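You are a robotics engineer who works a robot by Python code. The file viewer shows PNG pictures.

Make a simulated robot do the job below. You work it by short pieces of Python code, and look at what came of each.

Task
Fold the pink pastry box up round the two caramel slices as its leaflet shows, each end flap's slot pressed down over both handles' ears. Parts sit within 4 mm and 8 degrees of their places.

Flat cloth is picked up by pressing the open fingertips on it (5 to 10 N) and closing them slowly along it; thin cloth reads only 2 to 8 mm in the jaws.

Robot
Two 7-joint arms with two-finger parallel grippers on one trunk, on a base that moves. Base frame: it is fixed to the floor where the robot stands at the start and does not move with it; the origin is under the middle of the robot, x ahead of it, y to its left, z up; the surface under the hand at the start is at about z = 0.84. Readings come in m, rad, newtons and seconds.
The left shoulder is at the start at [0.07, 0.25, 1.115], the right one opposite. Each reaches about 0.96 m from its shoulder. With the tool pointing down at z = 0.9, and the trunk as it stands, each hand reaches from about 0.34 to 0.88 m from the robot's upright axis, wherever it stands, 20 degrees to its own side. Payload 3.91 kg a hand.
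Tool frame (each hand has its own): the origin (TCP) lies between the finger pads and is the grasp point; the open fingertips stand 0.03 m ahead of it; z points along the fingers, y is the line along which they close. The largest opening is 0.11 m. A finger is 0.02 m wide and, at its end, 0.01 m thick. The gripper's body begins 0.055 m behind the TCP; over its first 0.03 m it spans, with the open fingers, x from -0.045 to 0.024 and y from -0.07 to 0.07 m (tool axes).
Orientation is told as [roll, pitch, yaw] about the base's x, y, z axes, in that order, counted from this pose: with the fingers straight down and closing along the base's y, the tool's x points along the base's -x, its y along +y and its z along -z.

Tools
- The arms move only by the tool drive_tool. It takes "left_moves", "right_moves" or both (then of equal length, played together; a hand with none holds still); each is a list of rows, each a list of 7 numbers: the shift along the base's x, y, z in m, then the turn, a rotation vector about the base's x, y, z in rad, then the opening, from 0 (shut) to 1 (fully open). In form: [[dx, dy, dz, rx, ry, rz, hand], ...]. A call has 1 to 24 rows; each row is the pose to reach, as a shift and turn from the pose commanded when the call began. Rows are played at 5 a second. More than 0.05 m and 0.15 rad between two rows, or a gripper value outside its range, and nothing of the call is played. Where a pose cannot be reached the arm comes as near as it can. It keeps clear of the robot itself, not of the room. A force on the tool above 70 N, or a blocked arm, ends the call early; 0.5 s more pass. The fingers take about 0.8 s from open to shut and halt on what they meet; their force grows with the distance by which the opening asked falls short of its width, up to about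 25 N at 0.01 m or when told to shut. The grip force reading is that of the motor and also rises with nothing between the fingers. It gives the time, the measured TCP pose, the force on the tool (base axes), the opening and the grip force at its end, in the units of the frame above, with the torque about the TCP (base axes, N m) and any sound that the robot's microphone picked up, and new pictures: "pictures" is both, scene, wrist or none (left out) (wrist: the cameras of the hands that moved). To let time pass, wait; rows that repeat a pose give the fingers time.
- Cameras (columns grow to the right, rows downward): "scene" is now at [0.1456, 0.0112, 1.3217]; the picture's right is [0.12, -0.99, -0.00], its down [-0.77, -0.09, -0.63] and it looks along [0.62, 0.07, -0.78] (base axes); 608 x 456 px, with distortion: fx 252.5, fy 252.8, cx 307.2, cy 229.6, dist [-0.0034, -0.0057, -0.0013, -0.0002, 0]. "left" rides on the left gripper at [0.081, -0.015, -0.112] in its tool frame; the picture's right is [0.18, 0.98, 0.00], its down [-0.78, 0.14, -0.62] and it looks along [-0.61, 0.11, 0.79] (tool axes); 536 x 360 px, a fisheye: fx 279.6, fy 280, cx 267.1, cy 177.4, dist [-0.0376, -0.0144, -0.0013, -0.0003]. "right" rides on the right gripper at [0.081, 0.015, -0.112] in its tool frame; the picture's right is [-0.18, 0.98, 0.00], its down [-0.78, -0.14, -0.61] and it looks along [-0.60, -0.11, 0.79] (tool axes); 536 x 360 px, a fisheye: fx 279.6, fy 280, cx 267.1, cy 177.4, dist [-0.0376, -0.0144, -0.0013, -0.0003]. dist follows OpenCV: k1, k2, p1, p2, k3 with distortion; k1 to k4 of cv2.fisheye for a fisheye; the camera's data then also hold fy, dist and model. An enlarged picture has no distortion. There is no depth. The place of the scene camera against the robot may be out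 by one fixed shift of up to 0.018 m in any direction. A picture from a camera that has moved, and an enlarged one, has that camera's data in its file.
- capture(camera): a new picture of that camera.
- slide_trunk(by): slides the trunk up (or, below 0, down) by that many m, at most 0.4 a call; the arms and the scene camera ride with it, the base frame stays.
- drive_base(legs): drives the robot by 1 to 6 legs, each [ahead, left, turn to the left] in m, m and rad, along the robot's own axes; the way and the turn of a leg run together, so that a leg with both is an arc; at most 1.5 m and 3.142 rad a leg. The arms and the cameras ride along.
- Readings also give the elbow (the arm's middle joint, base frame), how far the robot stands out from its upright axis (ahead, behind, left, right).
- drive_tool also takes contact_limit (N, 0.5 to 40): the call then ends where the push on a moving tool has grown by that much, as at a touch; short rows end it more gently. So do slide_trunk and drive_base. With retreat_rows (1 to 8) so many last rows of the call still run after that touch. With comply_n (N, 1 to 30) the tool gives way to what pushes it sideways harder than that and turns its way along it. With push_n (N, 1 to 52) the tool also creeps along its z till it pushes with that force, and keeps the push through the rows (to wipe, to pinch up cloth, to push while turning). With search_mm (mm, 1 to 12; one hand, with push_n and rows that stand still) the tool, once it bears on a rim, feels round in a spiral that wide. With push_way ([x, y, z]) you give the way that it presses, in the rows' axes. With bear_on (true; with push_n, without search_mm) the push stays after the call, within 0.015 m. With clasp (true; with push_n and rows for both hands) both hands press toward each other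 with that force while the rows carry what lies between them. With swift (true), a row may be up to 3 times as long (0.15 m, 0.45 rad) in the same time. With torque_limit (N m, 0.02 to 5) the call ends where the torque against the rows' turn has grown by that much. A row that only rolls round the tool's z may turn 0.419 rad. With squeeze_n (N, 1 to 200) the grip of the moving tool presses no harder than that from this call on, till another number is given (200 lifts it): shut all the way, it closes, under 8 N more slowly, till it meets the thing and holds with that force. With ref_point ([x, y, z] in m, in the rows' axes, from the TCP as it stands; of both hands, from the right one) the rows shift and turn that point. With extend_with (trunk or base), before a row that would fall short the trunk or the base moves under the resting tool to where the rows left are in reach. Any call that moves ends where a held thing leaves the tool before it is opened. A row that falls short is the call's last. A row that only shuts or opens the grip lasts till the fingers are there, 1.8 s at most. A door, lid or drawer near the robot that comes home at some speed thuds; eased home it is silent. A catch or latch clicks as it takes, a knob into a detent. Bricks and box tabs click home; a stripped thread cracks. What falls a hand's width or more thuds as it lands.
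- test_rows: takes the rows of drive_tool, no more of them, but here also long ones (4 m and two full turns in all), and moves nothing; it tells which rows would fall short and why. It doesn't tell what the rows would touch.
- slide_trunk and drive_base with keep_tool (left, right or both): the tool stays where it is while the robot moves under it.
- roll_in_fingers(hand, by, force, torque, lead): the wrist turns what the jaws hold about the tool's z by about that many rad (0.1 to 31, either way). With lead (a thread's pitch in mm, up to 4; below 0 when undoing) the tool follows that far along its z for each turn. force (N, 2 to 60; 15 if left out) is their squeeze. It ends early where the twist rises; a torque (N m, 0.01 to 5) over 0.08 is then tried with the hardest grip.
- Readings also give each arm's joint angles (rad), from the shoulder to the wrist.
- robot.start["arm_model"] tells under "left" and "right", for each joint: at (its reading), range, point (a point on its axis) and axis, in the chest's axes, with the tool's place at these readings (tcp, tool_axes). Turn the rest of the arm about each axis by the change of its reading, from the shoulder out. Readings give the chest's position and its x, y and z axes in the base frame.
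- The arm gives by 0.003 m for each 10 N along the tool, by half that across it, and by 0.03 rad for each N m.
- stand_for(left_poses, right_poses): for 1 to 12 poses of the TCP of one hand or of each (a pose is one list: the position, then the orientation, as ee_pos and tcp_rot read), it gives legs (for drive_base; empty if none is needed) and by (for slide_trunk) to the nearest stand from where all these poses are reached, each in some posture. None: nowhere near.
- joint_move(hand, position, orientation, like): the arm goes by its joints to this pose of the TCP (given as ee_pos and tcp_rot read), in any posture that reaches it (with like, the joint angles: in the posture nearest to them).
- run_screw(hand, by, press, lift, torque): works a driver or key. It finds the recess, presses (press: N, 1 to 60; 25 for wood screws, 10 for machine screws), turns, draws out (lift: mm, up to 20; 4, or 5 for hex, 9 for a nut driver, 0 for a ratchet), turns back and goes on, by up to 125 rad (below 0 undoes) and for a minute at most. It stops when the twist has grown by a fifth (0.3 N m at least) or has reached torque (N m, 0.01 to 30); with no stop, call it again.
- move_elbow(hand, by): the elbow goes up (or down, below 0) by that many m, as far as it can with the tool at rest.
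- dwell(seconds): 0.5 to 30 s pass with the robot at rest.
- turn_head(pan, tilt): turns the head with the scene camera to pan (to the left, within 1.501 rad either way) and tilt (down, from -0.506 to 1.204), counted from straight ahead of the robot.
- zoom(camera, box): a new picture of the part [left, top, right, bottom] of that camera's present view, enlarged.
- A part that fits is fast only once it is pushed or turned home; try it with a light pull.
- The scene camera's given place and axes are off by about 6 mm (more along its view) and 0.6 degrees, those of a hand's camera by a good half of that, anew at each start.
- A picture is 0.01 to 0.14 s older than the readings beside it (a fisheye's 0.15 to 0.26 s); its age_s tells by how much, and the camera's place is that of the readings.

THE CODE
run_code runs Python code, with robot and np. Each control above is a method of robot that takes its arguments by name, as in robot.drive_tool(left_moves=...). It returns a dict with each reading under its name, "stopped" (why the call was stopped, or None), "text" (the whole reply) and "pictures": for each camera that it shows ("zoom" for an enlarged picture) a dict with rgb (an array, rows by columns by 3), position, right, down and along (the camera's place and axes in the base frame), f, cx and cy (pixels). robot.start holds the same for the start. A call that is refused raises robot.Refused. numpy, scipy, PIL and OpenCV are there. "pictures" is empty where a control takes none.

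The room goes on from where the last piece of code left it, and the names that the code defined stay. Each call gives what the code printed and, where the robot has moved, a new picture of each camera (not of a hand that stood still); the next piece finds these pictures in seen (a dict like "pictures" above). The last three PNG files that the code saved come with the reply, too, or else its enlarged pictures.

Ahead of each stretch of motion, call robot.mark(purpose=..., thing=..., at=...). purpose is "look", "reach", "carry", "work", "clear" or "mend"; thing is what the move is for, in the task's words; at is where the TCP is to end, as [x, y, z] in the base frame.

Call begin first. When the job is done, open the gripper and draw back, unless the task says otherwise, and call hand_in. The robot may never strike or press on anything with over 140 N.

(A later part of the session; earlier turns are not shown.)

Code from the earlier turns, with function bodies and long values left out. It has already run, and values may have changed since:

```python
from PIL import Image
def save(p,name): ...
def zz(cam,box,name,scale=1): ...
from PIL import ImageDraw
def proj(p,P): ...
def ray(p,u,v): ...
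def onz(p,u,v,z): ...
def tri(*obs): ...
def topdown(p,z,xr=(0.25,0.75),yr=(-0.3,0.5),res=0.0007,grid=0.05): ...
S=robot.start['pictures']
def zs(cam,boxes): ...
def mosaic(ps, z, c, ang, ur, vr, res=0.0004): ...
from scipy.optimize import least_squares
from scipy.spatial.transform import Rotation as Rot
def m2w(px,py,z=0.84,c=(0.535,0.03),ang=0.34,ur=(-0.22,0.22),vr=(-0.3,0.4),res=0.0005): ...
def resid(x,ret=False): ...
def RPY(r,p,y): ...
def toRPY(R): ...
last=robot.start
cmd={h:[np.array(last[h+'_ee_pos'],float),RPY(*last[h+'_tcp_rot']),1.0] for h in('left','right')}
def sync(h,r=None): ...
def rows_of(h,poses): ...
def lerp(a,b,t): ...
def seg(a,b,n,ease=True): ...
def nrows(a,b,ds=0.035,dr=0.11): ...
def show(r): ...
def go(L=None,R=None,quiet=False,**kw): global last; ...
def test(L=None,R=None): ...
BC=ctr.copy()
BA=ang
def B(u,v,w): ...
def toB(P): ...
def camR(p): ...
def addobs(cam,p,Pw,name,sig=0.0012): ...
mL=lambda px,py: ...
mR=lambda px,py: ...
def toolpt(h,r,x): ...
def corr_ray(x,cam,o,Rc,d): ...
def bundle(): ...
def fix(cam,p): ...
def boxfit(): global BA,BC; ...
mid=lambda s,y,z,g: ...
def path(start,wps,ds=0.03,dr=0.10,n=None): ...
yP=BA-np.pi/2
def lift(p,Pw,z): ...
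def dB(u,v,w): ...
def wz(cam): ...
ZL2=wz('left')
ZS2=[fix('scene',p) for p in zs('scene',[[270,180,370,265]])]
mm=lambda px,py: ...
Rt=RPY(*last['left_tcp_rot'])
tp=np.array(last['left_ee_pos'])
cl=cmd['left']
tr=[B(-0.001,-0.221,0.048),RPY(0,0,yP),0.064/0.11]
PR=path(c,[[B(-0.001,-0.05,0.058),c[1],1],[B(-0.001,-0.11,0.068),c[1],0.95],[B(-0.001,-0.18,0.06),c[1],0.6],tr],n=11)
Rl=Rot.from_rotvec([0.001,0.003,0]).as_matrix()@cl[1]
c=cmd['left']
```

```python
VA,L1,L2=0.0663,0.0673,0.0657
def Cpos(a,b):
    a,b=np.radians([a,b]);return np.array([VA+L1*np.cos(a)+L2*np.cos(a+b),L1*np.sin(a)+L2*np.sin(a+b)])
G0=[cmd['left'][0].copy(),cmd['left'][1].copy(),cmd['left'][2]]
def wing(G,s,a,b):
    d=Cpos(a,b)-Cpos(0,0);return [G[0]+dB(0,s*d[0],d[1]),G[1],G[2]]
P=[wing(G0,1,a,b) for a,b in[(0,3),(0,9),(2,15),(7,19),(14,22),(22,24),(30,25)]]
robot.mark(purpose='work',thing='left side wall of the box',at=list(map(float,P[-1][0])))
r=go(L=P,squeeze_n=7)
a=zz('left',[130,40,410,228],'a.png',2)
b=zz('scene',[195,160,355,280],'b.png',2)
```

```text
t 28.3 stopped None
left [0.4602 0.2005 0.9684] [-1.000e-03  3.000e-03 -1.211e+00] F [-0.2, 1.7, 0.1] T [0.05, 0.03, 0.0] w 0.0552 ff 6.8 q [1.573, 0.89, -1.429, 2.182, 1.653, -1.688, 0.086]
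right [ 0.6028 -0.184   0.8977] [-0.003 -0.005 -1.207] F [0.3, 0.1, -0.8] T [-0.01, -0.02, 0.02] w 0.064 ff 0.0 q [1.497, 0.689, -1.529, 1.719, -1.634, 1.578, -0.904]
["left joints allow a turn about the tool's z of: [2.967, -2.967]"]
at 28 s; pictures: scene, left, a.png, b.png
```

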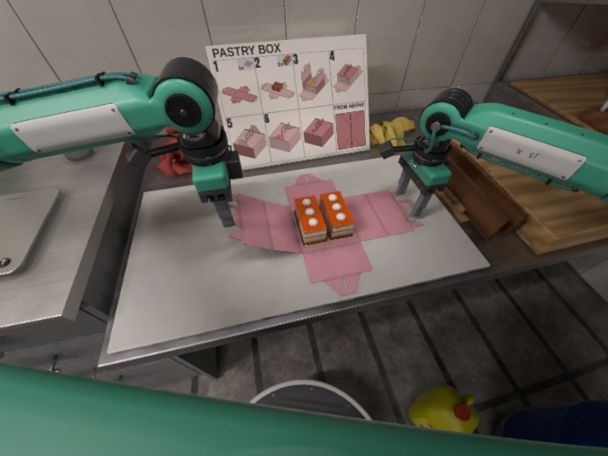

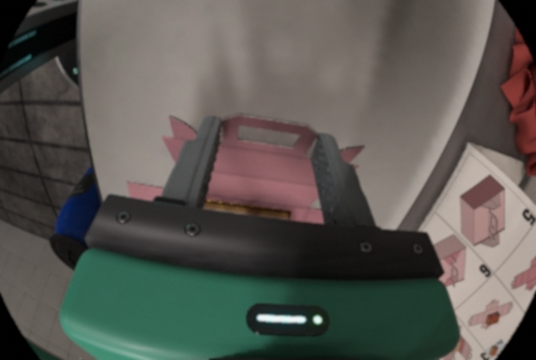

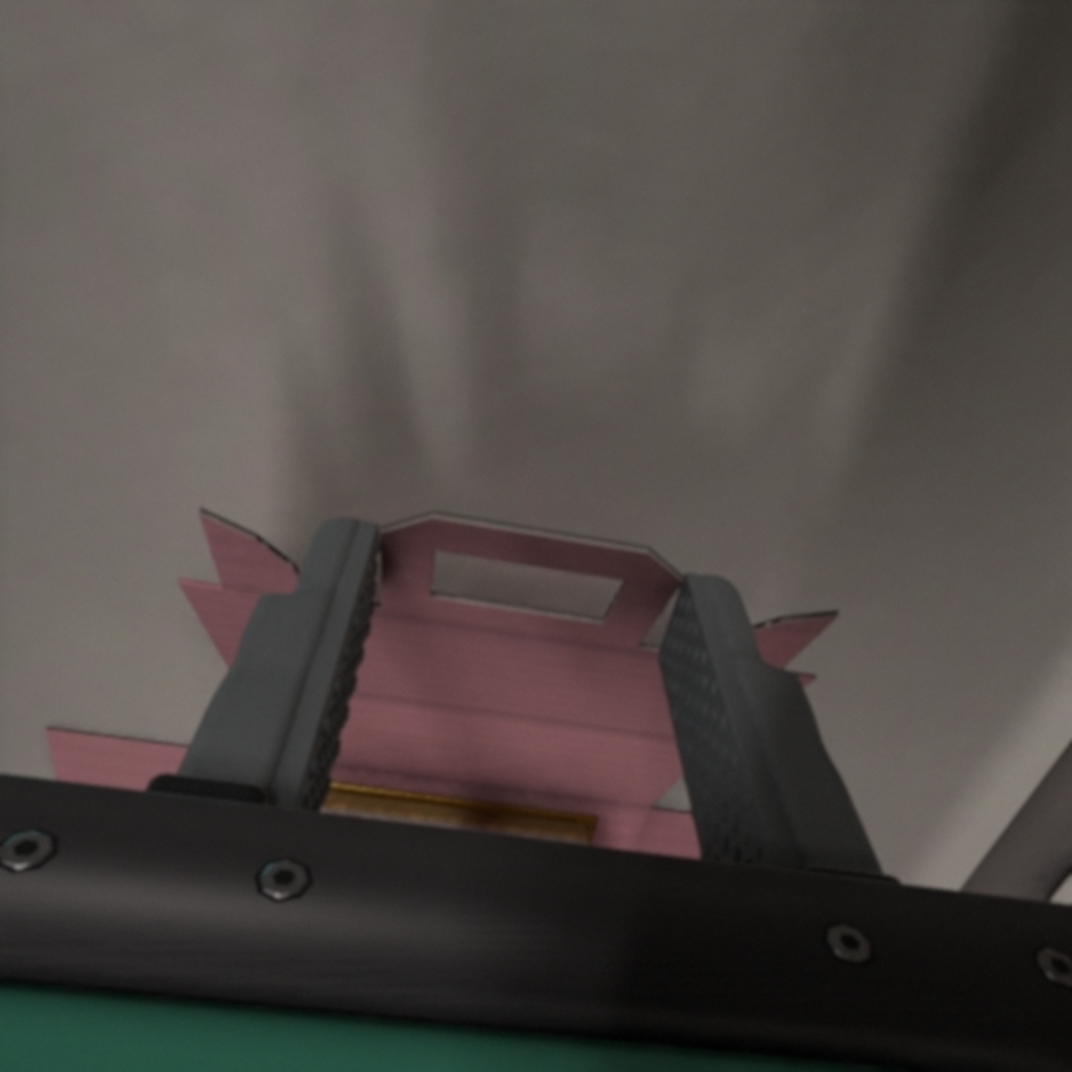

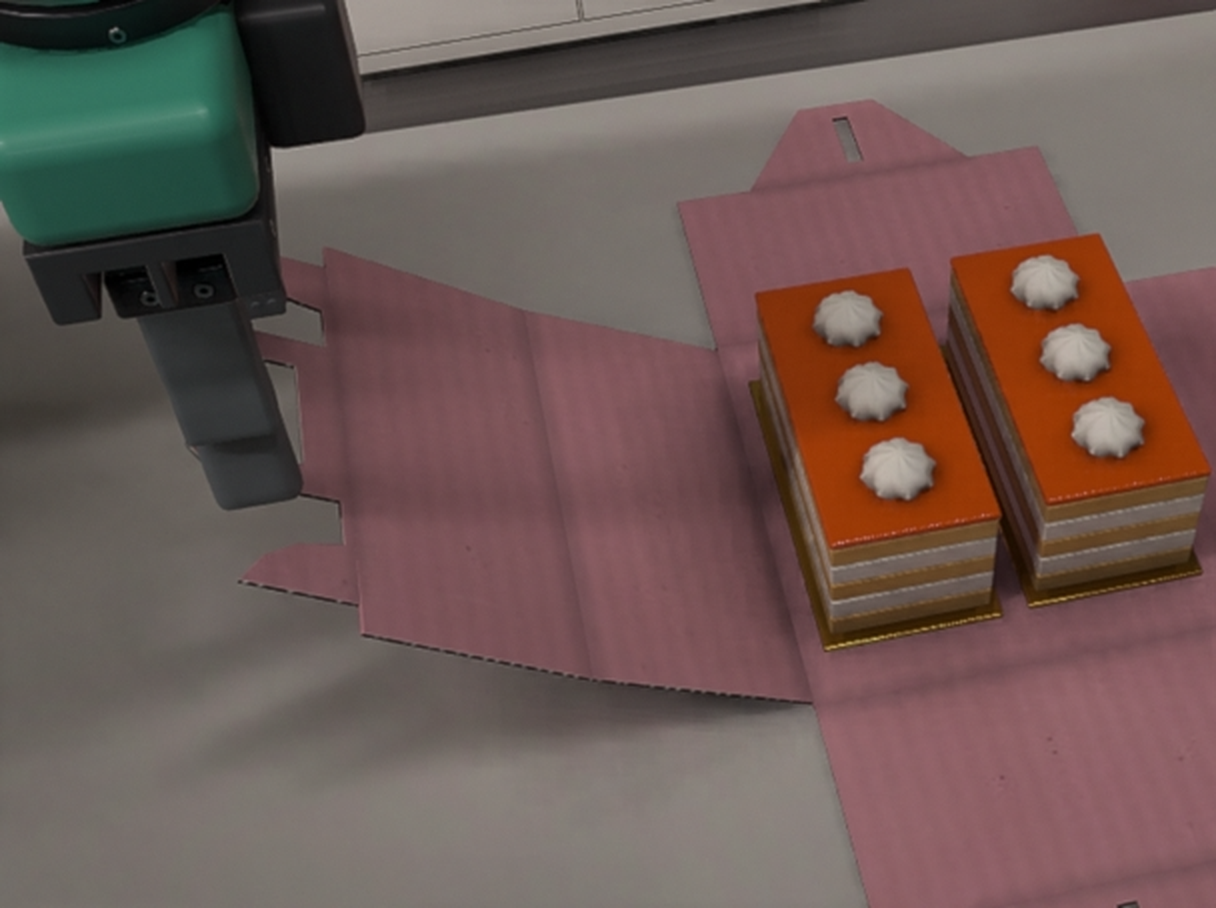

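```python
BC=BC.copy(); BC0=BC.copy();BA0=BA
UH=0.0707;LE=0.0733
# state: du,dv,dth, lA,lB,lC, rA,rB,rC, nD,nE, fD,fE  (deg)
st=dict(du=0,dv=0,th=0,lA=30,lB=10,lC=-5,rA=0,rB=0,rC=0,nD=0,nE=0,fD=0,fE=0)
def W0(st,p):
    a=BA0+np.radians(st['th']);o=BC0+np.array([st['du']*np.cos(BA0)-st['dv']*np.sin(BA0),st['du']*np.sin(BA0)+st['dv']*np.cos(BA0),0])
    return o+np.array([p[0]*np.cos(a)-p[1]*np.sin(a),p[0]*np.sin(a)+p[1]*np.cos(a),p[2]])
def loc(st,panel,t,s):
    # t across (u for wings, v for ends), s along from that panel's hinge
    if panel=='F': return np.array([t,s,0])
    k=panel[0]
    if k in 'lr':
        sg=1 if k=='l' else -1;an=np.radians(np.cumsum([st[k+'A'],st[k+'B'],st[k+'C']]));i='ABC'.index(panel[1]);Ls=[L1,L2][:i]+[s]
        return np.array([t,sg*(VA+sum(l*np.cos(a) for l,a in zip(Ls,an))),sum(l*np.sin(a) for l,a in zip(Ls,an))])
    sg=1 if k=='f' else -1;an=np.radians(np.cumsum([st[k+'D'],st[k+'E']]));i='DE'.index(panel[1]);Ls=[LE][:i]+[s]
    return np.array([sg*(UH+sum(l*np.cos(a) for l,a in zip(Ls,an))),t,sum(l*np.sin(a) for l,a in zip(Ls,an))])
def MP(st,panel,t,s): return W0(st,loc(st,panel,t,s))
rect=lambda a,l:[(-a,0),(a,0),(a,l),(-a,l),(-a,0)]
hh=[(0.060,0),(0.060,0.0297),(0.050,0.021),(0.0445,0.012),(0.0425,0.0023),(0.028,0.0023),(0.028,0.033),(0.019,0.041)]
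POLY={'F':[[(-UH,-VA),(UH,-VA),(UH,VA),(-UH,VA),(-UH,-VA)]]}
for k in 'lr':
    POLY[k+'A']=[rect(UH,L1)];POLY[k+'B']=[rect(UH,L2)]
    POLY[k+'C']=[hh+[(-a,b) for a,b in hh[::-1]],[(-0.018,0.011),(0.018,0.011),(0.018,0.0297),(-0.018,0.0297),(-0.018,0.011)]]
for k in 'nf':
    POLY[k+'D']=[rect(0.066,LE)];POLY[k+'E']=[[(-0.040,0),(-0.0143,0.0395),(0.0143,0.0395),(0.040,0)],[(-0.003,0.007),(0.003,0.007),(0.003,0.032),(-0.003,0.032),(-0.003,0.007)]]
def overlay(p,st,name,scale=2,panels=None,extra=None):
    im=Image.fromarray(p['rgb']);im=im.resize((im.width*scale,im.height*scale),Image.LANCZOS);dr=ImageDraw.Draw(im)
    for pn,pl in POLY.items():
        if panels and pn not in panels: continue
        for poly in pl:
            uv=(proj(p,np.array([MP(st,pn,*q) for q in poly]))+0.5)*scale
            dr.line([tuple(x) for x in uv],fill=(0,255,0),width=1)
    for P in (extra or []):
        u,v=(proj(p,P)+0.5)*scale;dr.ellipse([u-3,v-3,u+3,v+3],outline=(255,255,0))
    im.save(name)
def fit(st,keys,obs,scale=2):
    # obs: (pic,(px,py),panel,t,s)
    def f(x):
        s=dict(st);s.update(zip(keys,x))
        return np.concatenate([(proj(p,MP(s,pn,t,ss))+0.5)*scale-np.array(q) for p,q,pn,t,ss in obs]+[1e-3*(x-x0)])
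    x0=np.array([st[k] for k in keys],float)
    s=least_squares(f,x0,x_scale=[0.001 if k in('du','dv') else 1 for k in keys])
    st.update(zip(keys,map(float,s.x)));print({k:round(st[k],4 if k in('du','dv') else 1) for k in keys},'res',np.round(s.fun[:-len(keys)]).astype(int))
pb=fix('scene',b);pa=fix('left',a)
fit(st,['du','dv','th','lA','lB','lC'],[(pb,(326,247),'lB',UH,L2),(pb,(527,311),'lA',UH,L1),(pb,(717,349),'F',UH,VA),(pb,(361,634),'lB',-UH,L2),(pb,(592,680),'lA',-UH,L1),(pb,(812,703),'F',-UH,VA),(pb,(238,582),'lC',-0.06,0.0297),(pb,(678,203),'fD',0.066,LE),(pb,(1038,147),'fD',-0.066,LE)])
overlay(pb,st,'b.png');overlay(pa,st,'a.png')
print(toB(toolpt('left',last,[0.01,0,0.03])),toB(MP(st,'lC',0,0.033)))
```

```text
{'du': -0.0001, 'dv': -0.0109, 'th': -0.2, 'lA': 28.4, 'lB': 7.4, 'lC': -4.9} res [-2 -1 -2 -1  1  1  0  0  1  0  0  1  0  0  1 -1  2 -1]
[0.00074176 0.1963491  0.08759077] [0.00068981 0.19619747 0.08740531]
at 28 s; pictures: b.png, a.png
```

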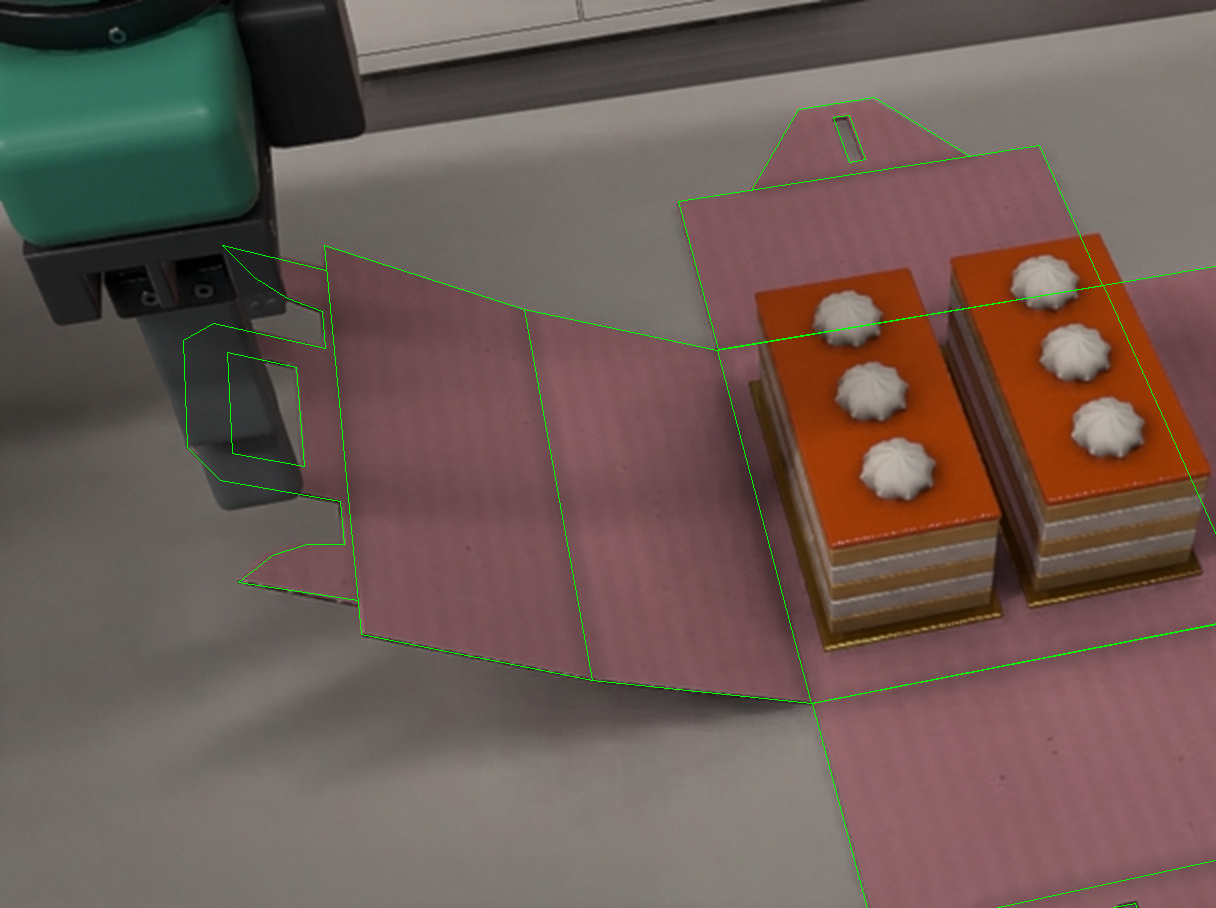

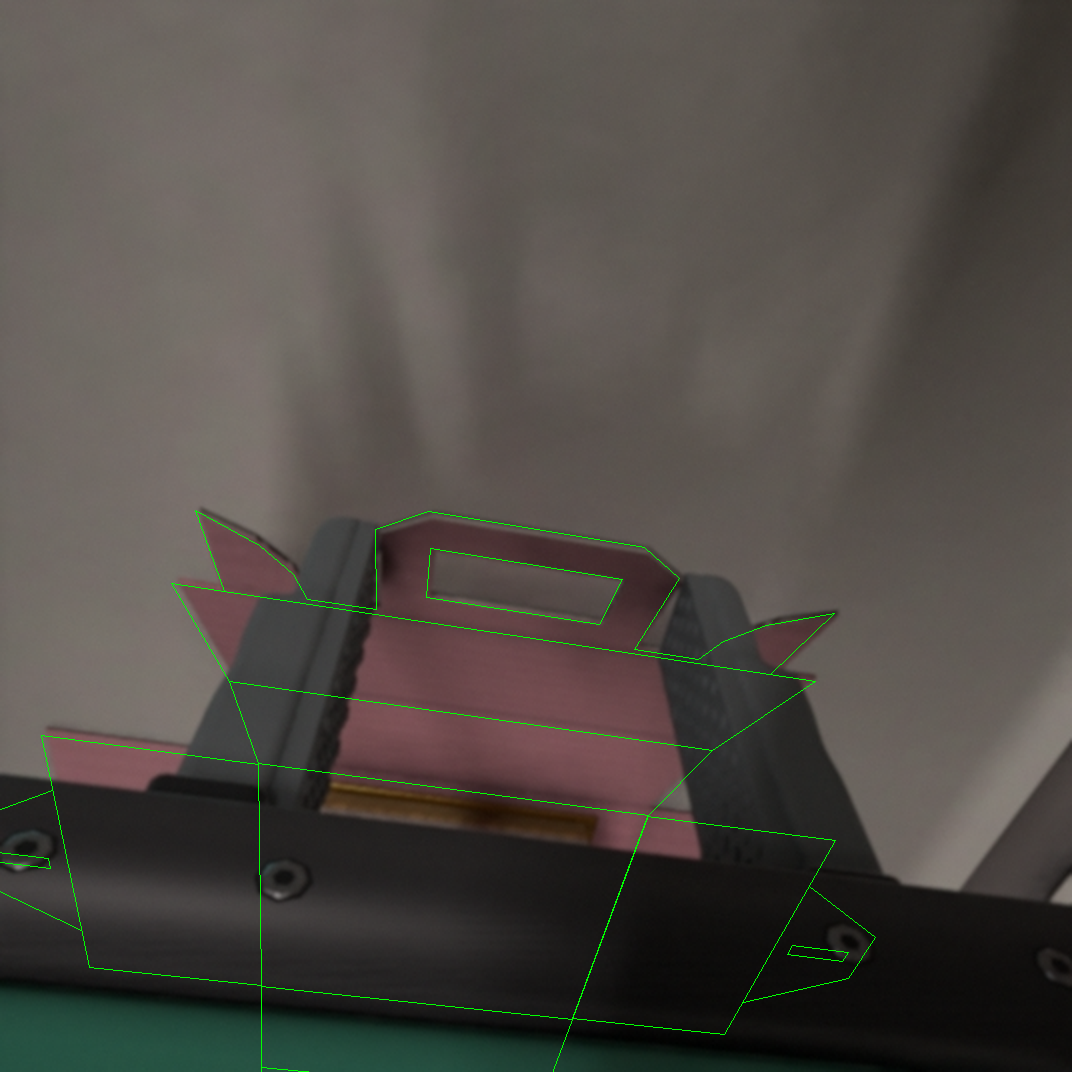

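```python
c=cmd['left'];G1=[c[0].copy(),c[1].copy(),c[2]]
pv=loc(st,'lC',0,0.033);r0=np.hypot(pv[1]-VA,pv[2]);a0=np.arctan2(pv[2],pv[1]-VA);print(r0,np.degrees(a0))
def arcpose(G,s,r0,a0,r,a): return [G[0]+dB(0,s*(r*np.cos(a)-r0*np.cos(a0)),r*np.sin(a)-r0*np.sin(a0)),G[1],G[2]]
AA=np.radians([36,43,51,59,67,75,83,90,96,100,102])
P=[arcpose(G1,1,r0,a0,r0-0.0022*(a-a0)/(AA[-1]-a0),a) for a in AA]
test(L=P)
robot.mark(purpose='work',thing='left side wall of the box',at=list(map(float,P[-1][0])))
r=go(L=P,squeeze_n=7)
a=zz('left',[130,40,410,228],'a.png',2)
b=zz('scene',[215,130,395,290],'b.png',2)
```

```text
0.16571653930359087 31.83255736368351
every row is in reach
t 30.9 stopped None
left [0.5232 0.0344 1.0412] [-1.000e-03  3.000e-03 -1.211e+00] F [-1.3, -0.9, 1.7] T [0.04, 0.03, 0.01] w 0.0552 ff 6.7 q [1.693, 0.408, -1.408, 1.796, 1.728, -1.751, 0.201]
right [ 0.6017 -0.1839  0.897 ] [-0.003 -0.005 -1.207] F [0.0, 0.2, 0.3] T [0.0, 0.02, -0.04] w 0.064 ff 0.0 q [1.494, 0.689, -1.531, 1.721, -1.637, 1.574, -0.904]
["left joints allow a turn about the tool's z of: [3.142, -2.793]"]
at 31 s; pictures: scene, left, a.png, b.png
```

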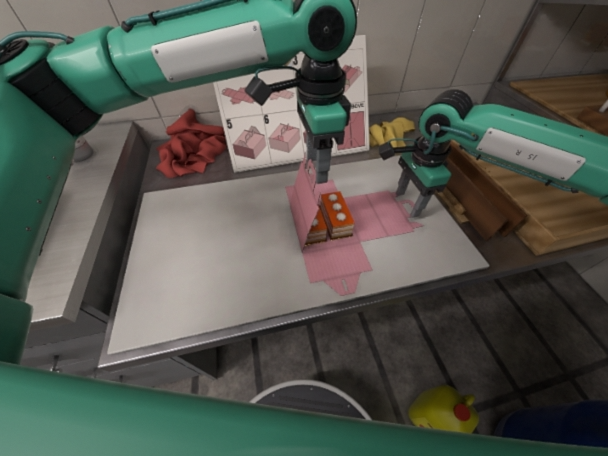

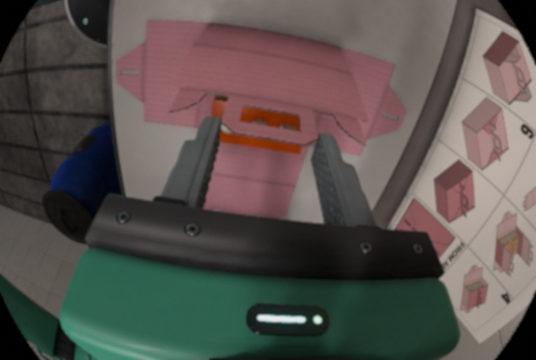

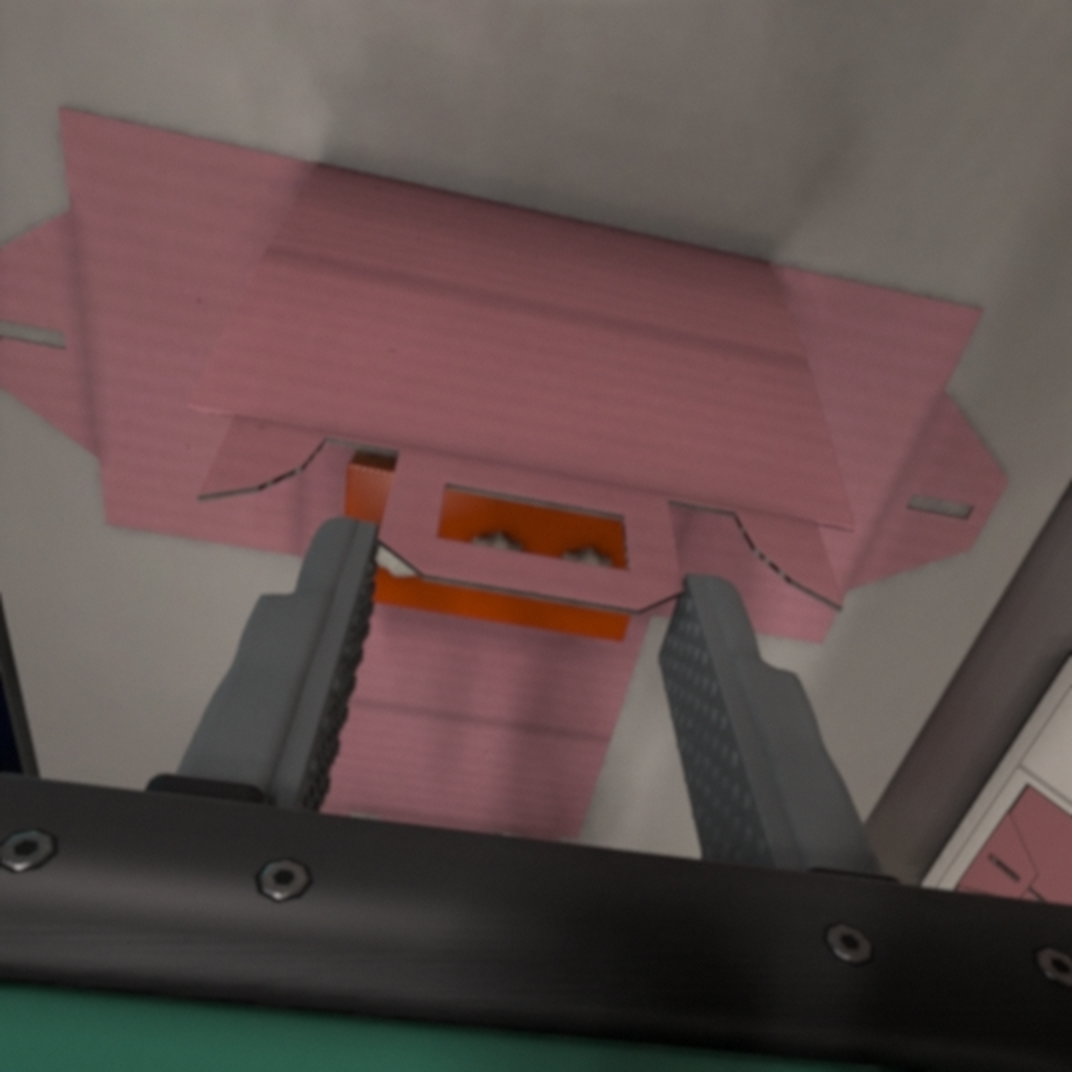

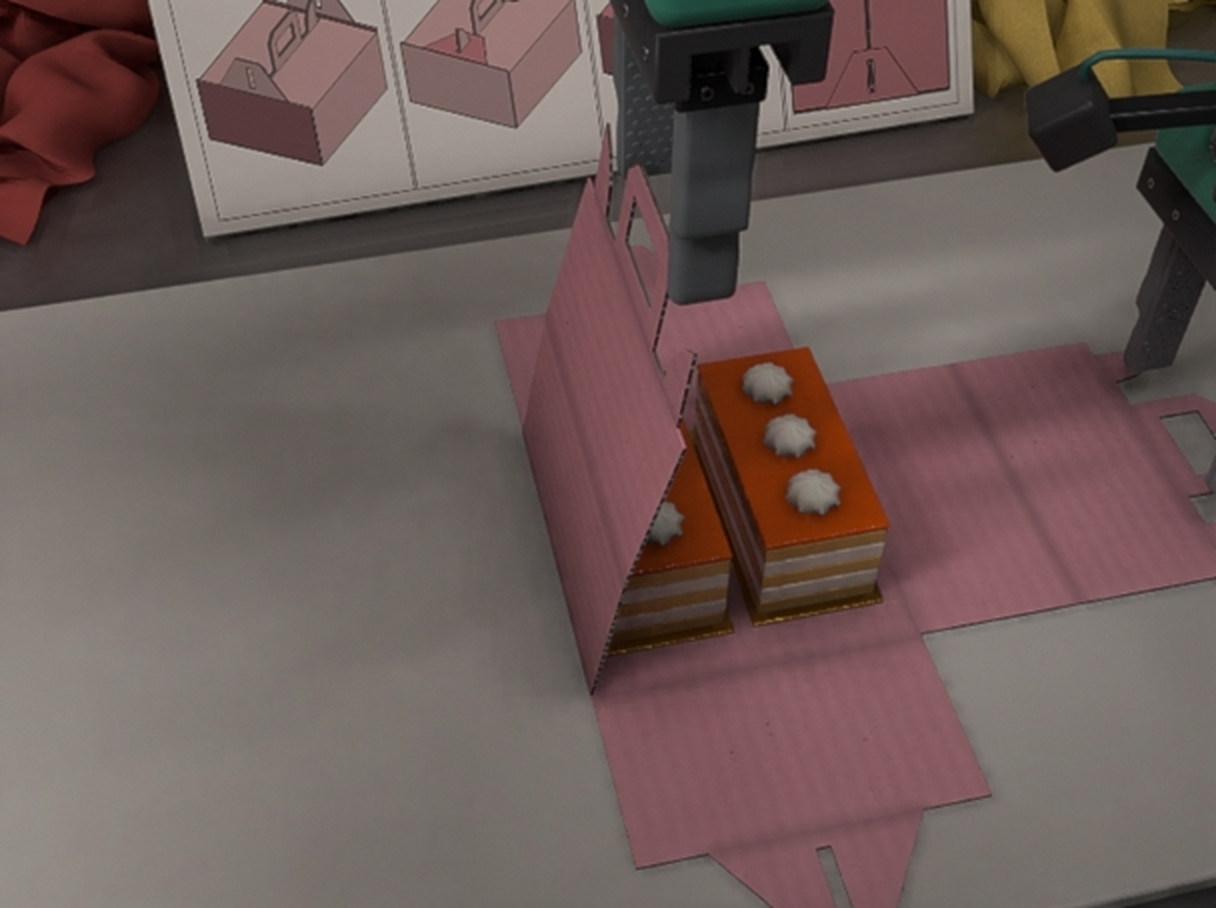

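```python
pb=fix('scene',b);pa=fix('left',a)
st.update(lA=98,lB=8,lC=-5)
fit(st,['du','dv','th','lA','lB','lC'],[(pb,(590,178),'lB',UH,L2),(pb,(524,431),'F',UH,VA),(pb,(684,447),'lB',-UH,L2),(pb,(592,694),'F',-UH,VA),(pb,(696,352),'lC',-0.06,0.0297),(pb,(608,124),'lC',0.06,0.0297),(pb,(496,322),'fD',0.066,LE),(pb,(636,868),'nD',0.066,LE),(pb,(990,795),'nD',-0.066,LE),(pb,(921,633),'F',-UH,-VA),(pa,(267,254),'lA',-UH,L1),(pa,(805,366),'lA',UH,L1),(pa,(190,405),'lB',-UH,L2),(pa,(853,530),'lB',UH,L2)])
c=cmd['left']
robot.mark(purpose='clear',thing='left side wall of the box',at=list(map(float,c[0])))
r=go(L=[[c[0],c[1],0.066/0.11],[c[0]+[0,0,0.008],c[1],0.066/0.11],[c[0]+[0,0,0.016],c[1],0.066/0.11]],squeeze_n=12)
a=zz('left',[130,0,410,228],'a.png',2)
b=zz('scene',[215,130,395,290],'b.png',2)
```

```text
{'du': 0.002, 'dv': -0.0133, 'th': -0.9, 'lA': 103.8, 'lB': 0.6, 'lC': -6.2} res [ 2 -1  0  0  2  2 -1  1 -1  3  1  0  0 -1 -1 -1  0 -1  0  0 -4  1  5  2
 -5  0  6  0]
t 32.1 stopped None
left [0.5227 0.0352 1.0567] [-0.002  0.003 -1.21 ] F [-0.1, -0.1, 0.3] T [0.03, -0.04, 0.03] w 0.0654 ff 0.1 q [1.735, 0.407, -1.407, 1.784, 1.768, -1.761, 0.195]
right [ 0.6018 -0.1839  0.897 ] [-0.003 -0.005 -1.207] F [-0.6, -0.4, 0.8] T [0.0, -0.03, 0.01] w 0.064 ff 0.0 q [1.499, 0.691, -1.527, 1.721, -1.632, 1.581, -0.904]
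["left joints allow a turn about the tool's z of: [3.142, -3.491]"]
at 32 s; pictures: scene, left, a.png, b.png
```

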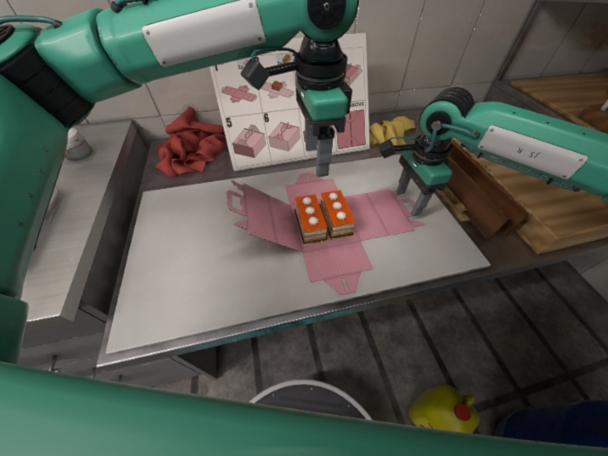

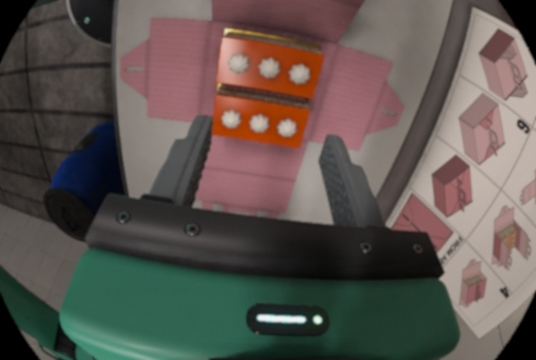

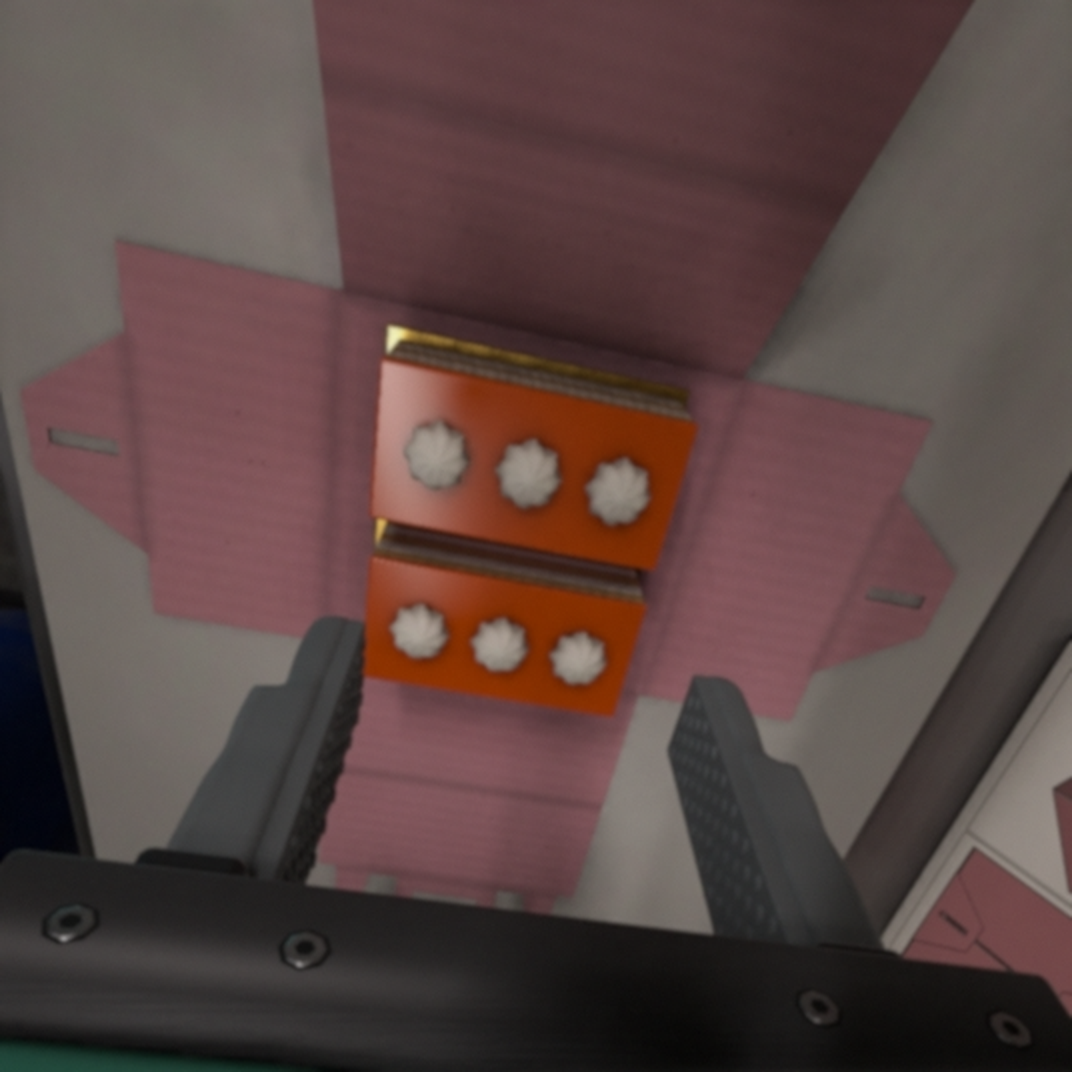

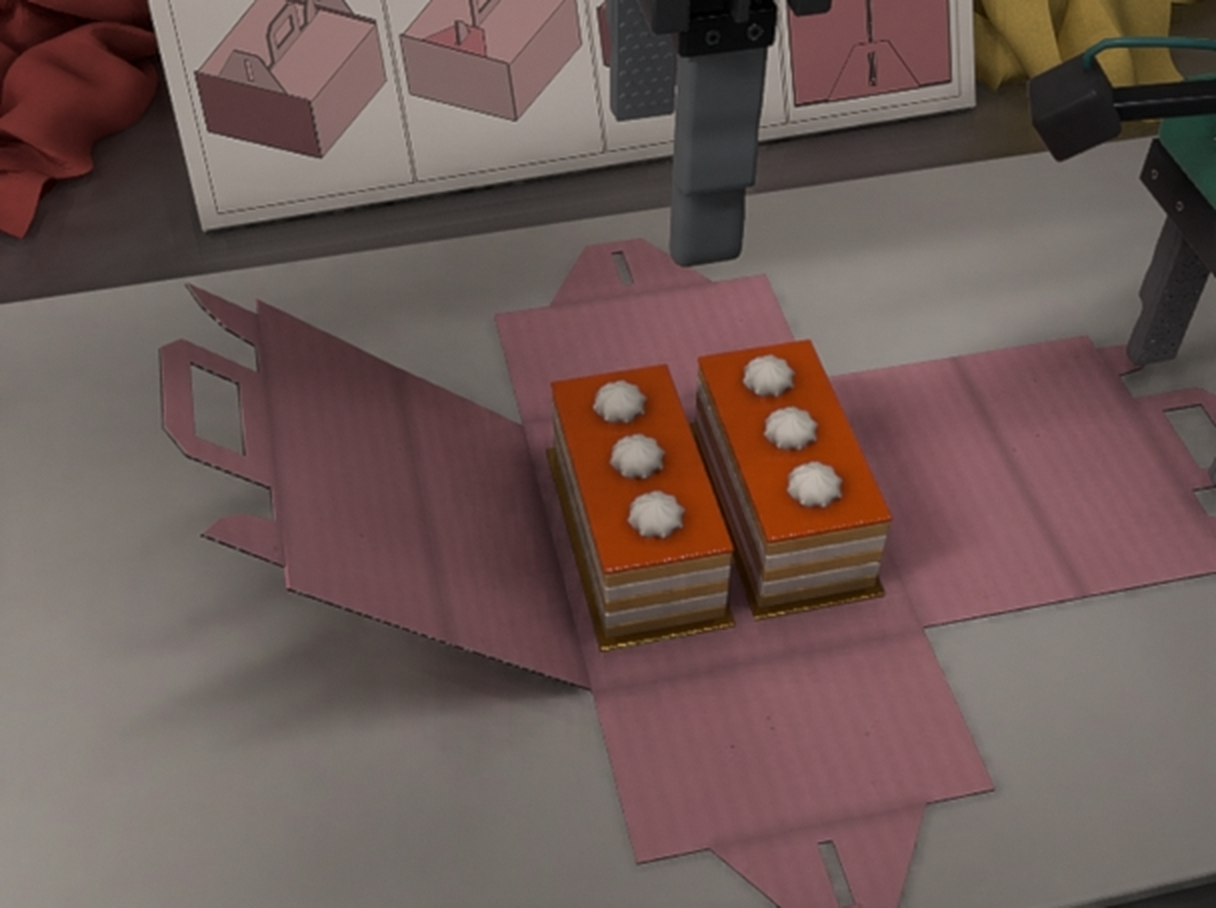

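```python
pb=fix('scene',b);pa=fix('left',a)
st.update(lA=45,lB=0,lC=0)
fit(st,['du','dv','th','lA','lB','lC'],[(pb,(258,298),'lB',UH,L2),(pb,(524,425),'F',UH,VA),(pb,(287,589),'lB',-UH,L2),(pb,(593,690),'F',-UH,VA),(pb,(201,535),'lC',-0.06,0.0297),(pb,(186,284),'lC',0.06,0.0297),(pb,(496,315),'fD',0.066,LE),(pb,(765,275),'fD',-0.066,LE),(pb,(637,863),'nD',0.066,LE),(pb,(994,789),'nD',-0.066,LE),(pb,(925,627),'F',-UH,-VA),(pb,(402,371),'lA',UH,L1),(pb,(453,646),'lA',-UH,L1)])
def toBox(P):
    a=BA0+np.radians(st['th']);d=np.array(P)-W0(st,[0,0,0]);return np.array([d[0]*np.cos(a)+d[1]*np.sin(a),-d[0]*np.sin(a)+d[1]*np.cos(a),d[2]])
def pix(p,q,z,scale=2): return onz(p,q[0]/scale-0.5,q[1]/scale-0.5,z)
for qs in([(552,382),(667,365),(733,553),(605,572)],[(698,356),(810,340),(890,521),(768,541)]):
    T=np.array([toBox(pix(pb,q,BC0[2]+0.0445)) for q in qs]);print(T.round(4).tolist(),T.mean(0).round(4))
for qs in([(600,651),(733,628)],[(754,616),(884,594)]): print([toBox(pix(pb,q,BC0[2]+0.0005)).round(4) for q in qs])
r=robot.capture(camera='scene');b2=zz('scene',[215,130,395,290],'b.png',2)
overlay(fix('scene',b2),st,'b.png')
```

```text
{'du': 0.0014, 'dv': -0.0135, 'th': -0.8, 'lA': 42.6, 'lB': 0.6, 'lC': -1.2} res [ 0  1  0  1  2  1 -1  0  2  1  1  1  0  0  2 -1  0  0  1  0 -1  1 -4 -4
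 -2 -2]
[[0.0495, 0.0564, 0.0445], [0.0489, 0.0087, 0.0445], [-0.0521, 0.0089, 0.0445], [-0.0505, 0.0566, 0.0445]] [-0.0011  0.0326  0.0445]
[[0.0513, -0.0051, 0.0445], [0.0504, -0.0529, 0.0445], [-0.0502, -0.0524, 0.0445], [-0.0495, -0.0052, 0.0445]] [ 0.0005 -0.0289  0.0445]
[array([-0.054 ,  0.0595,  0.0005]), array([-0.0547,  0.0067,  0.0005])]
[array([-0.051 , -0.0029,  0.0005]), array([-0.0519, -0.0563,  0.0005])]
at 32 s; pictures: b.png
```

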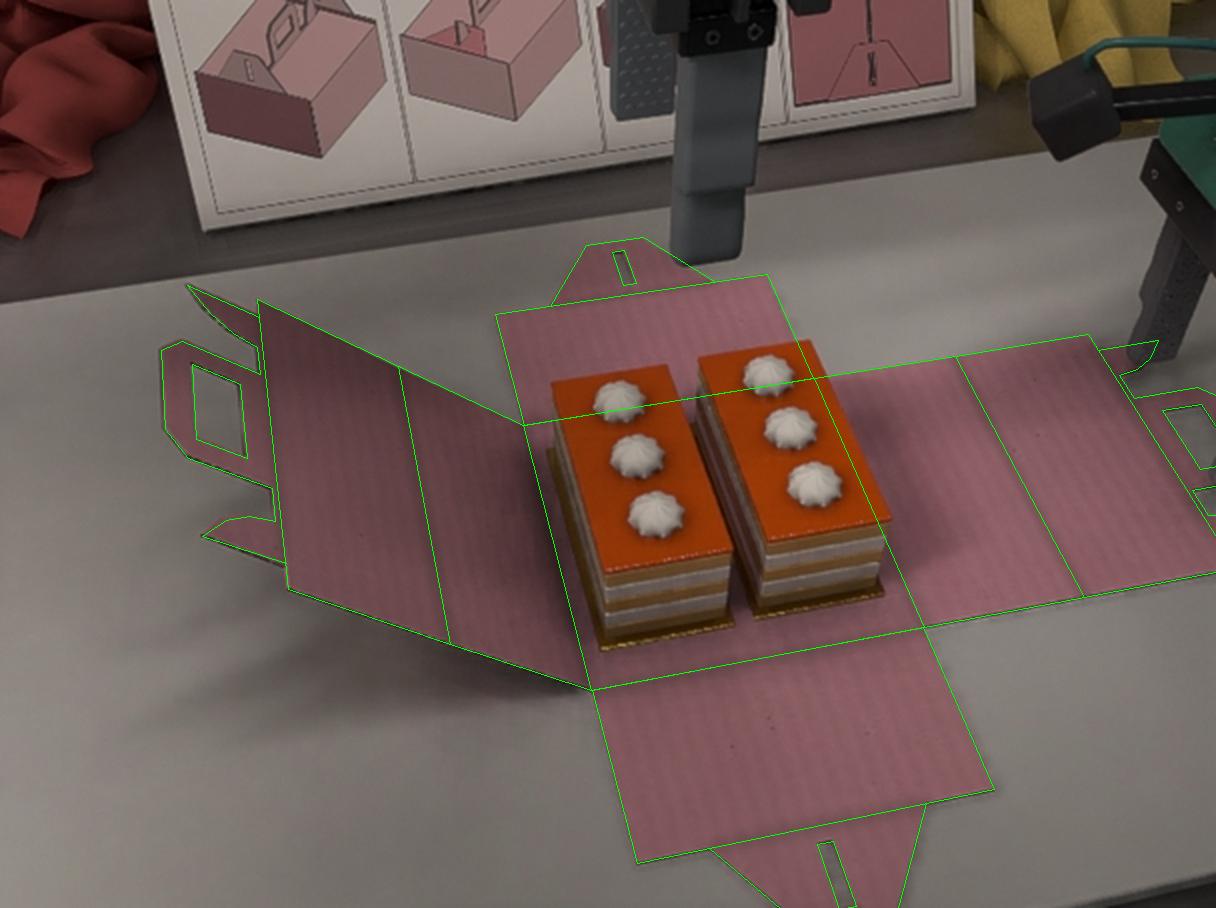

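```python
def Rb(st): return Rot.from_euler('z',BA0+np.radians(st['th'])).as_matrix()
def pinch(st,sd,A,Bb,phi,t,s,gam,sig,g,off=0):
    # sd +1 left wing, -1 right; phi: handle's angle from outward level; tip centre at (t,s); off: shift along inward normal
    c=Cpos(A,Bb);ph,ga=np.radians([phi,gam])
    e=np.array([0,sd*np.cos(ph),np.sin(ph)]);uu=np.array([1.,0,0]);nn=np.array([0,-sd*np.sin(ph),np.cos(ph)])
    tip=np.array([t,sd*c[0],c[1]])+s*e+off*nn
    z=-(np.cos(ga)*e+sig*np.sin(ga)*uu);x=sig*np.cos(ga)*uu-np.sin(ga)*e;y=np.cross(z,x)
    return [W0(st,tip-0.03*z),Rb(st)@np.stack([x,y,z],1),g]
def back(p,d): return [p[0]-d*p[1][:,2],p[1],p[2]]
PLf=lambda A,Bb,phi,g,off=0,s=0.010: pinch(st,1,A,Bb,phi,0.010,s,25,1,g,off)
PRf=lambda A,Bb,phi,g,off=0,s=0.010: pinch(st,-1,A,Bb,phi,-0.050,s,25,-1,g,off)
pre=back(PLf(42.6,0.6,42,0.3),0.055)
print(toB(pre[0]),toRPY(pre[1]))
test(L=[lerp(cmd['left'],pre,0.5),pre,PLf(42.6,0.6,42,0),PLf(90,0,90,0),PLf(80,100,75,0),PLf(90,90,90,0)])
preR=back(PRf(42.6,0.6,42,0.3),0.055)
test(R=[[B(0,-0.04,0.2),cmd['right'][1],0.5],preR,PRf(42.6,0.6,42,0),PRf(90,0,90,0),PRf(80,100,75,0),PRf(82,98,90,0)])
ZR2=wz('right')
Image.fromarray(mosaic(ZR2,BC[2]+0.0007,BC,BA,(-0.1,0.1),(-0.32,-0.12),0.0002)).save('a.png')
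S0=fix('scene',S['scene'])
for q in[(234,172),(369,151)]: print('leaflet foot',toB(onz(S0,*q,0.847)).round(3))
p1=zz('left',[400,0,536,360],'b.png',1)
```

```text
[0.05036394 0.21430203 0.14876706] [ 0.88634921 -0.28669827 -3.12964877]
every row is in reach
right hand would fall short: row 1, 2 (row 1: the arm would meet the other arm; short by 0.036 m and 0.0 rad; another posture of the arm reaches the last pose; with extend_with the robot looks for a place from which the rows are in reach)
leaflet foot [ 0.243  0.181 -0.004]
leaflet foot [ 0.25  -0.231 -0.004]
at 32 s; pictures: scene, a.png, b.png
```

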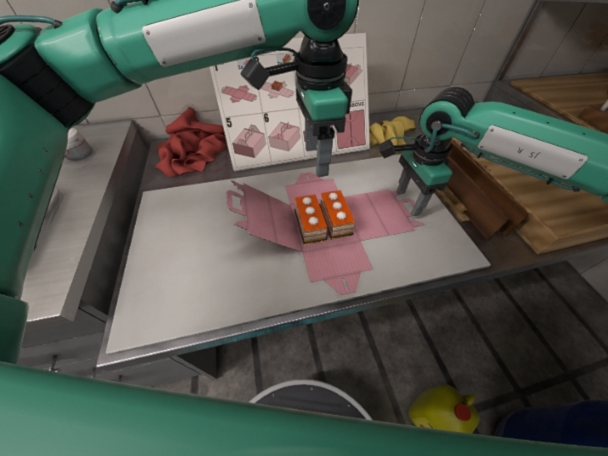

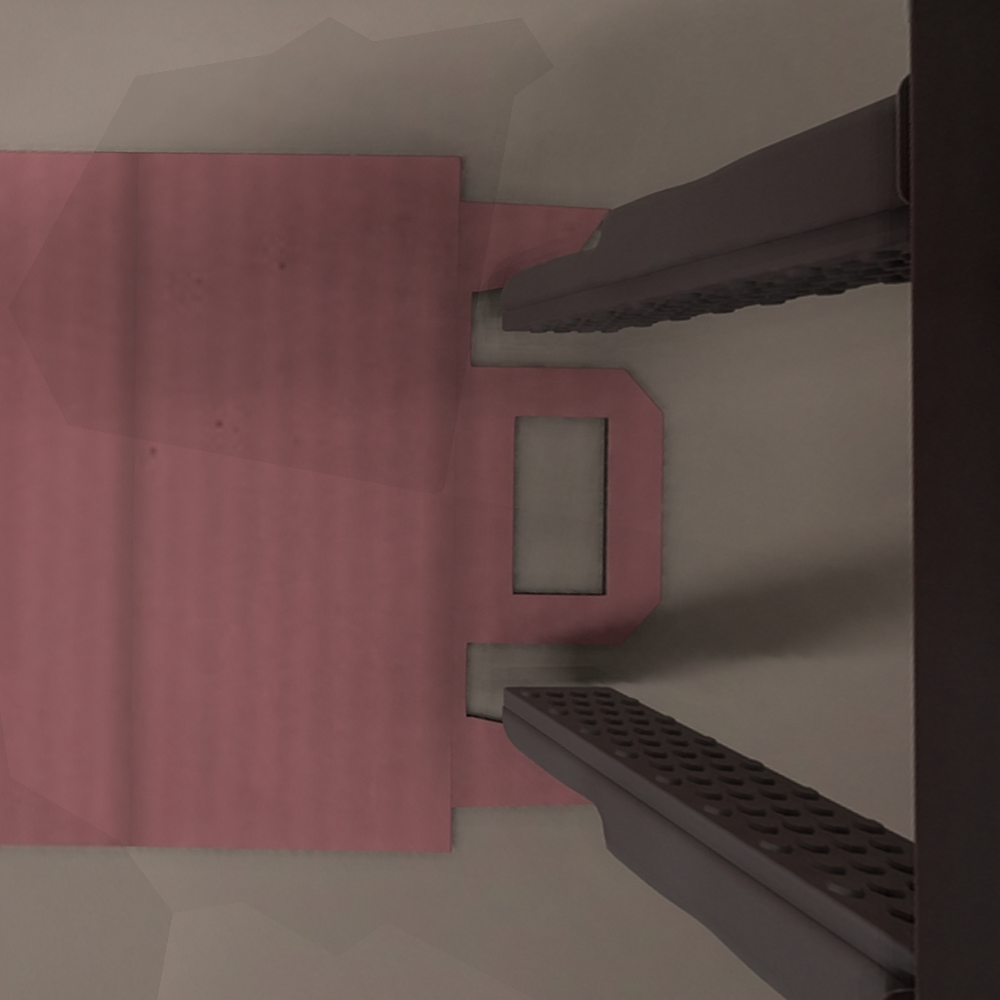

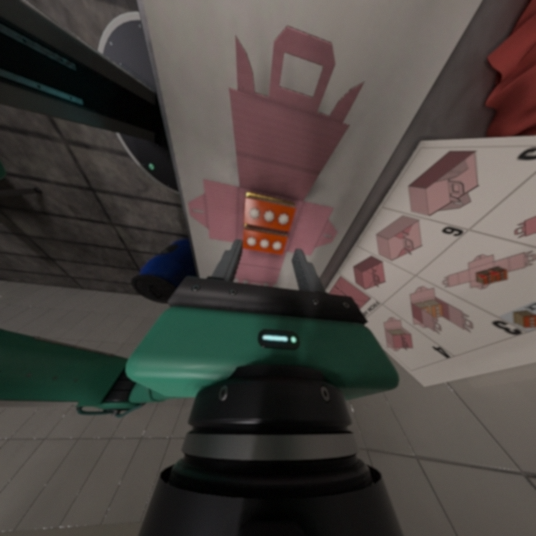

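```python
cr=cmd['right']
test(L=[pre,pre,pre,PLf(42.6,0.6,42,0),PLf(90,0,90,0),PLf(80,100,75,0),PLf(76,55,75,0.6,0.035),PLf(90,90,90,0.2)],
     R=[cr,[B(0,-0.04,0.2),cr[1],0.5],preR,PRf(42.6,0.6,42,0),PRf(90,0,90,0),PRf(80,100,90,0),PRf(80,100,90,0),PRf(82,98,90,0)])
mm=lambda px,py:m2w(px,py,BC[2]+0.0007,BC,BA,(-0.1,0.1),(-0.32,-0.12),0.0002)
Rt=RPY(*last['right_tcp_rot']);tp=np.array(last['right_ee_pos'])
for q in[(503,331),(505,688)]:
    o=ZR2[0]['position'];ot=Rt.T@(o-tp);dt=Rt.T@(mm(*q)-o);x=ot+dt*(0.03-ot[2])/dt[2];print(x.round(4),toB(tp+Rt@x).round(4))
print(toB(cr[0]),toB(tp))
```

```text
every row is in reach
[0.0109 0.0338 0.03  ] [ 0.0321 -0.2125  0.016 ]
[ 0.0109 -0.0306  0.03  ] [-0.0323 -0.2127  0.0162]
[-0.001 -0.221  0.048] [-0.00161066 -0.2233848   0.04616062]
at 32 s; pictures: scene
```

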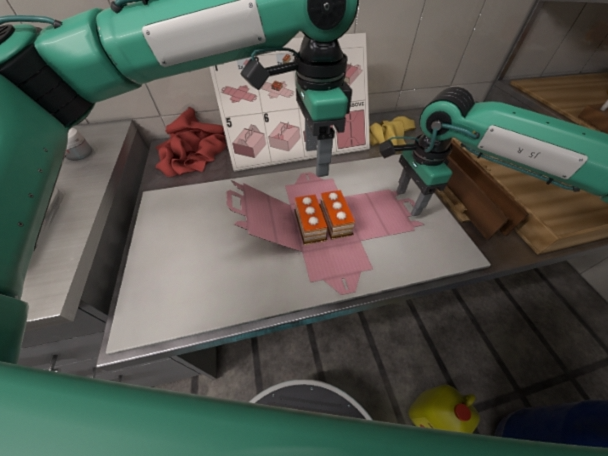

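```python
def handpts(p,h):
    w=p[2]*0.055;P=[]
    for sy in(1,-1):
        for x in(-0.01,0.01):
            P+=[(x,sy*w,0.03),(x,sy*(w+0.01),0.03),(x,sy*(w+0.016),0.008),(x,sy*w,0.0),(x,sy*(w+0.016),-0.03)]
    for x in(-0.045,-0.01,0.024):
        for y in np.linspace(-0.07,0.07,7): P+=[(x,y,-0.055),(x,y,-0.1)]
    cy=-0.015 if h=='left' else 0.015
    P+=[(0.081+a,cy+b,-0.112+c) for a in(-0.015,0.028) for b in(-0.02,0.02) for c in(-0.03,0.012)]
    return p[0]+np.array(P)@p[1].T
def boxpts(st):
    P=[]
    for pn,pl in POLY.items():
        poly=pl[0]
        for a,b in zip(poly[:-1],poly[1:]):
            for t in np.linspace(0,1,12): P.append(MP(st,pn,a[0]+(b[0]-a[0])*t,a[1]+(b[1]-a[1])*t))
    return np.array(P)
def clear(P,h,st):
    Bp=boxpts(st);return [round(float(np.min(np.linalg.norm(handpts(p,h)[:,None]-Bp[None],axis=2))),3) for p in P]
cl=cmd['left'];m=lerp(cl,pre,0.55);m[0]=m[0]+dB(0,0.02,0.028)
PL=path(cl,[m,pre],dr=0.115)
print(len(PL),clear(PL,'left',st))
Rr=Rot.from_rotvec([0.003,0.005,-0.014]).as_matrix()@cr[1]
tr=[cr[0]+dB(-0.0008,-0.0112,-0.007),Rr,0.064/0.11]
PR=[cr]*(len(PL)-5)+seg(cr,tr,4)+[tr]
robot.mark(purpose='reach',thing='both handles of the box',at=list(map(float,pre[0])))
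r=go(PL,PR,squeeze_n=12)
ZR2=wz('right')
Image.fromarray(mosaic(ZR2,BC[2]+0.0007,BC,BA,(-0.1,0.1),(-0.32,-0.12),0.0002)).save('a.png')
a=zz('left',[130,20,410,228],'b.png',2)
overlay(fix('left',a),st,'b.png')
```

```text
18 [0.145, 0.134, 0.122, 0.11, 0.099, 0.088, 0.076, 0.065, 0.056, 0.048, 0.041, 0.034, 0.028, 0.025, 0.025, 0.024, 0.026, 0.029]
t 36.4 stopped None
left [0.4979 0.2434 0.9974] [ 0.889 -0.286 -3.132] F [0.0, -0.4, -0.2] T [-0.03, 0.04, 0.0] w 0.0331 ff 0.0 q [1.094, 1.147, -0.97, 1.911, 2.253, -1.339, -2.313]
right [ 0.6063 -0.1944  0.8893] [-0.004 -0.005 -1.217] F [0.0, 1.1, -0.2] T [-0.02, -0.01, -0.03] w 0.064 ff 0.0 q [1.487, 0.705, -1.532, 1.707, -1.641, 1.567, -0.923]
["left joints allow a turn about the tool's z of: [0.698, -5.585]", "right joints allow a turn about the tool's z of: [3.84, -1.92]"]
at 36 s; pictures: scene, right, left, a.png, b.png
```

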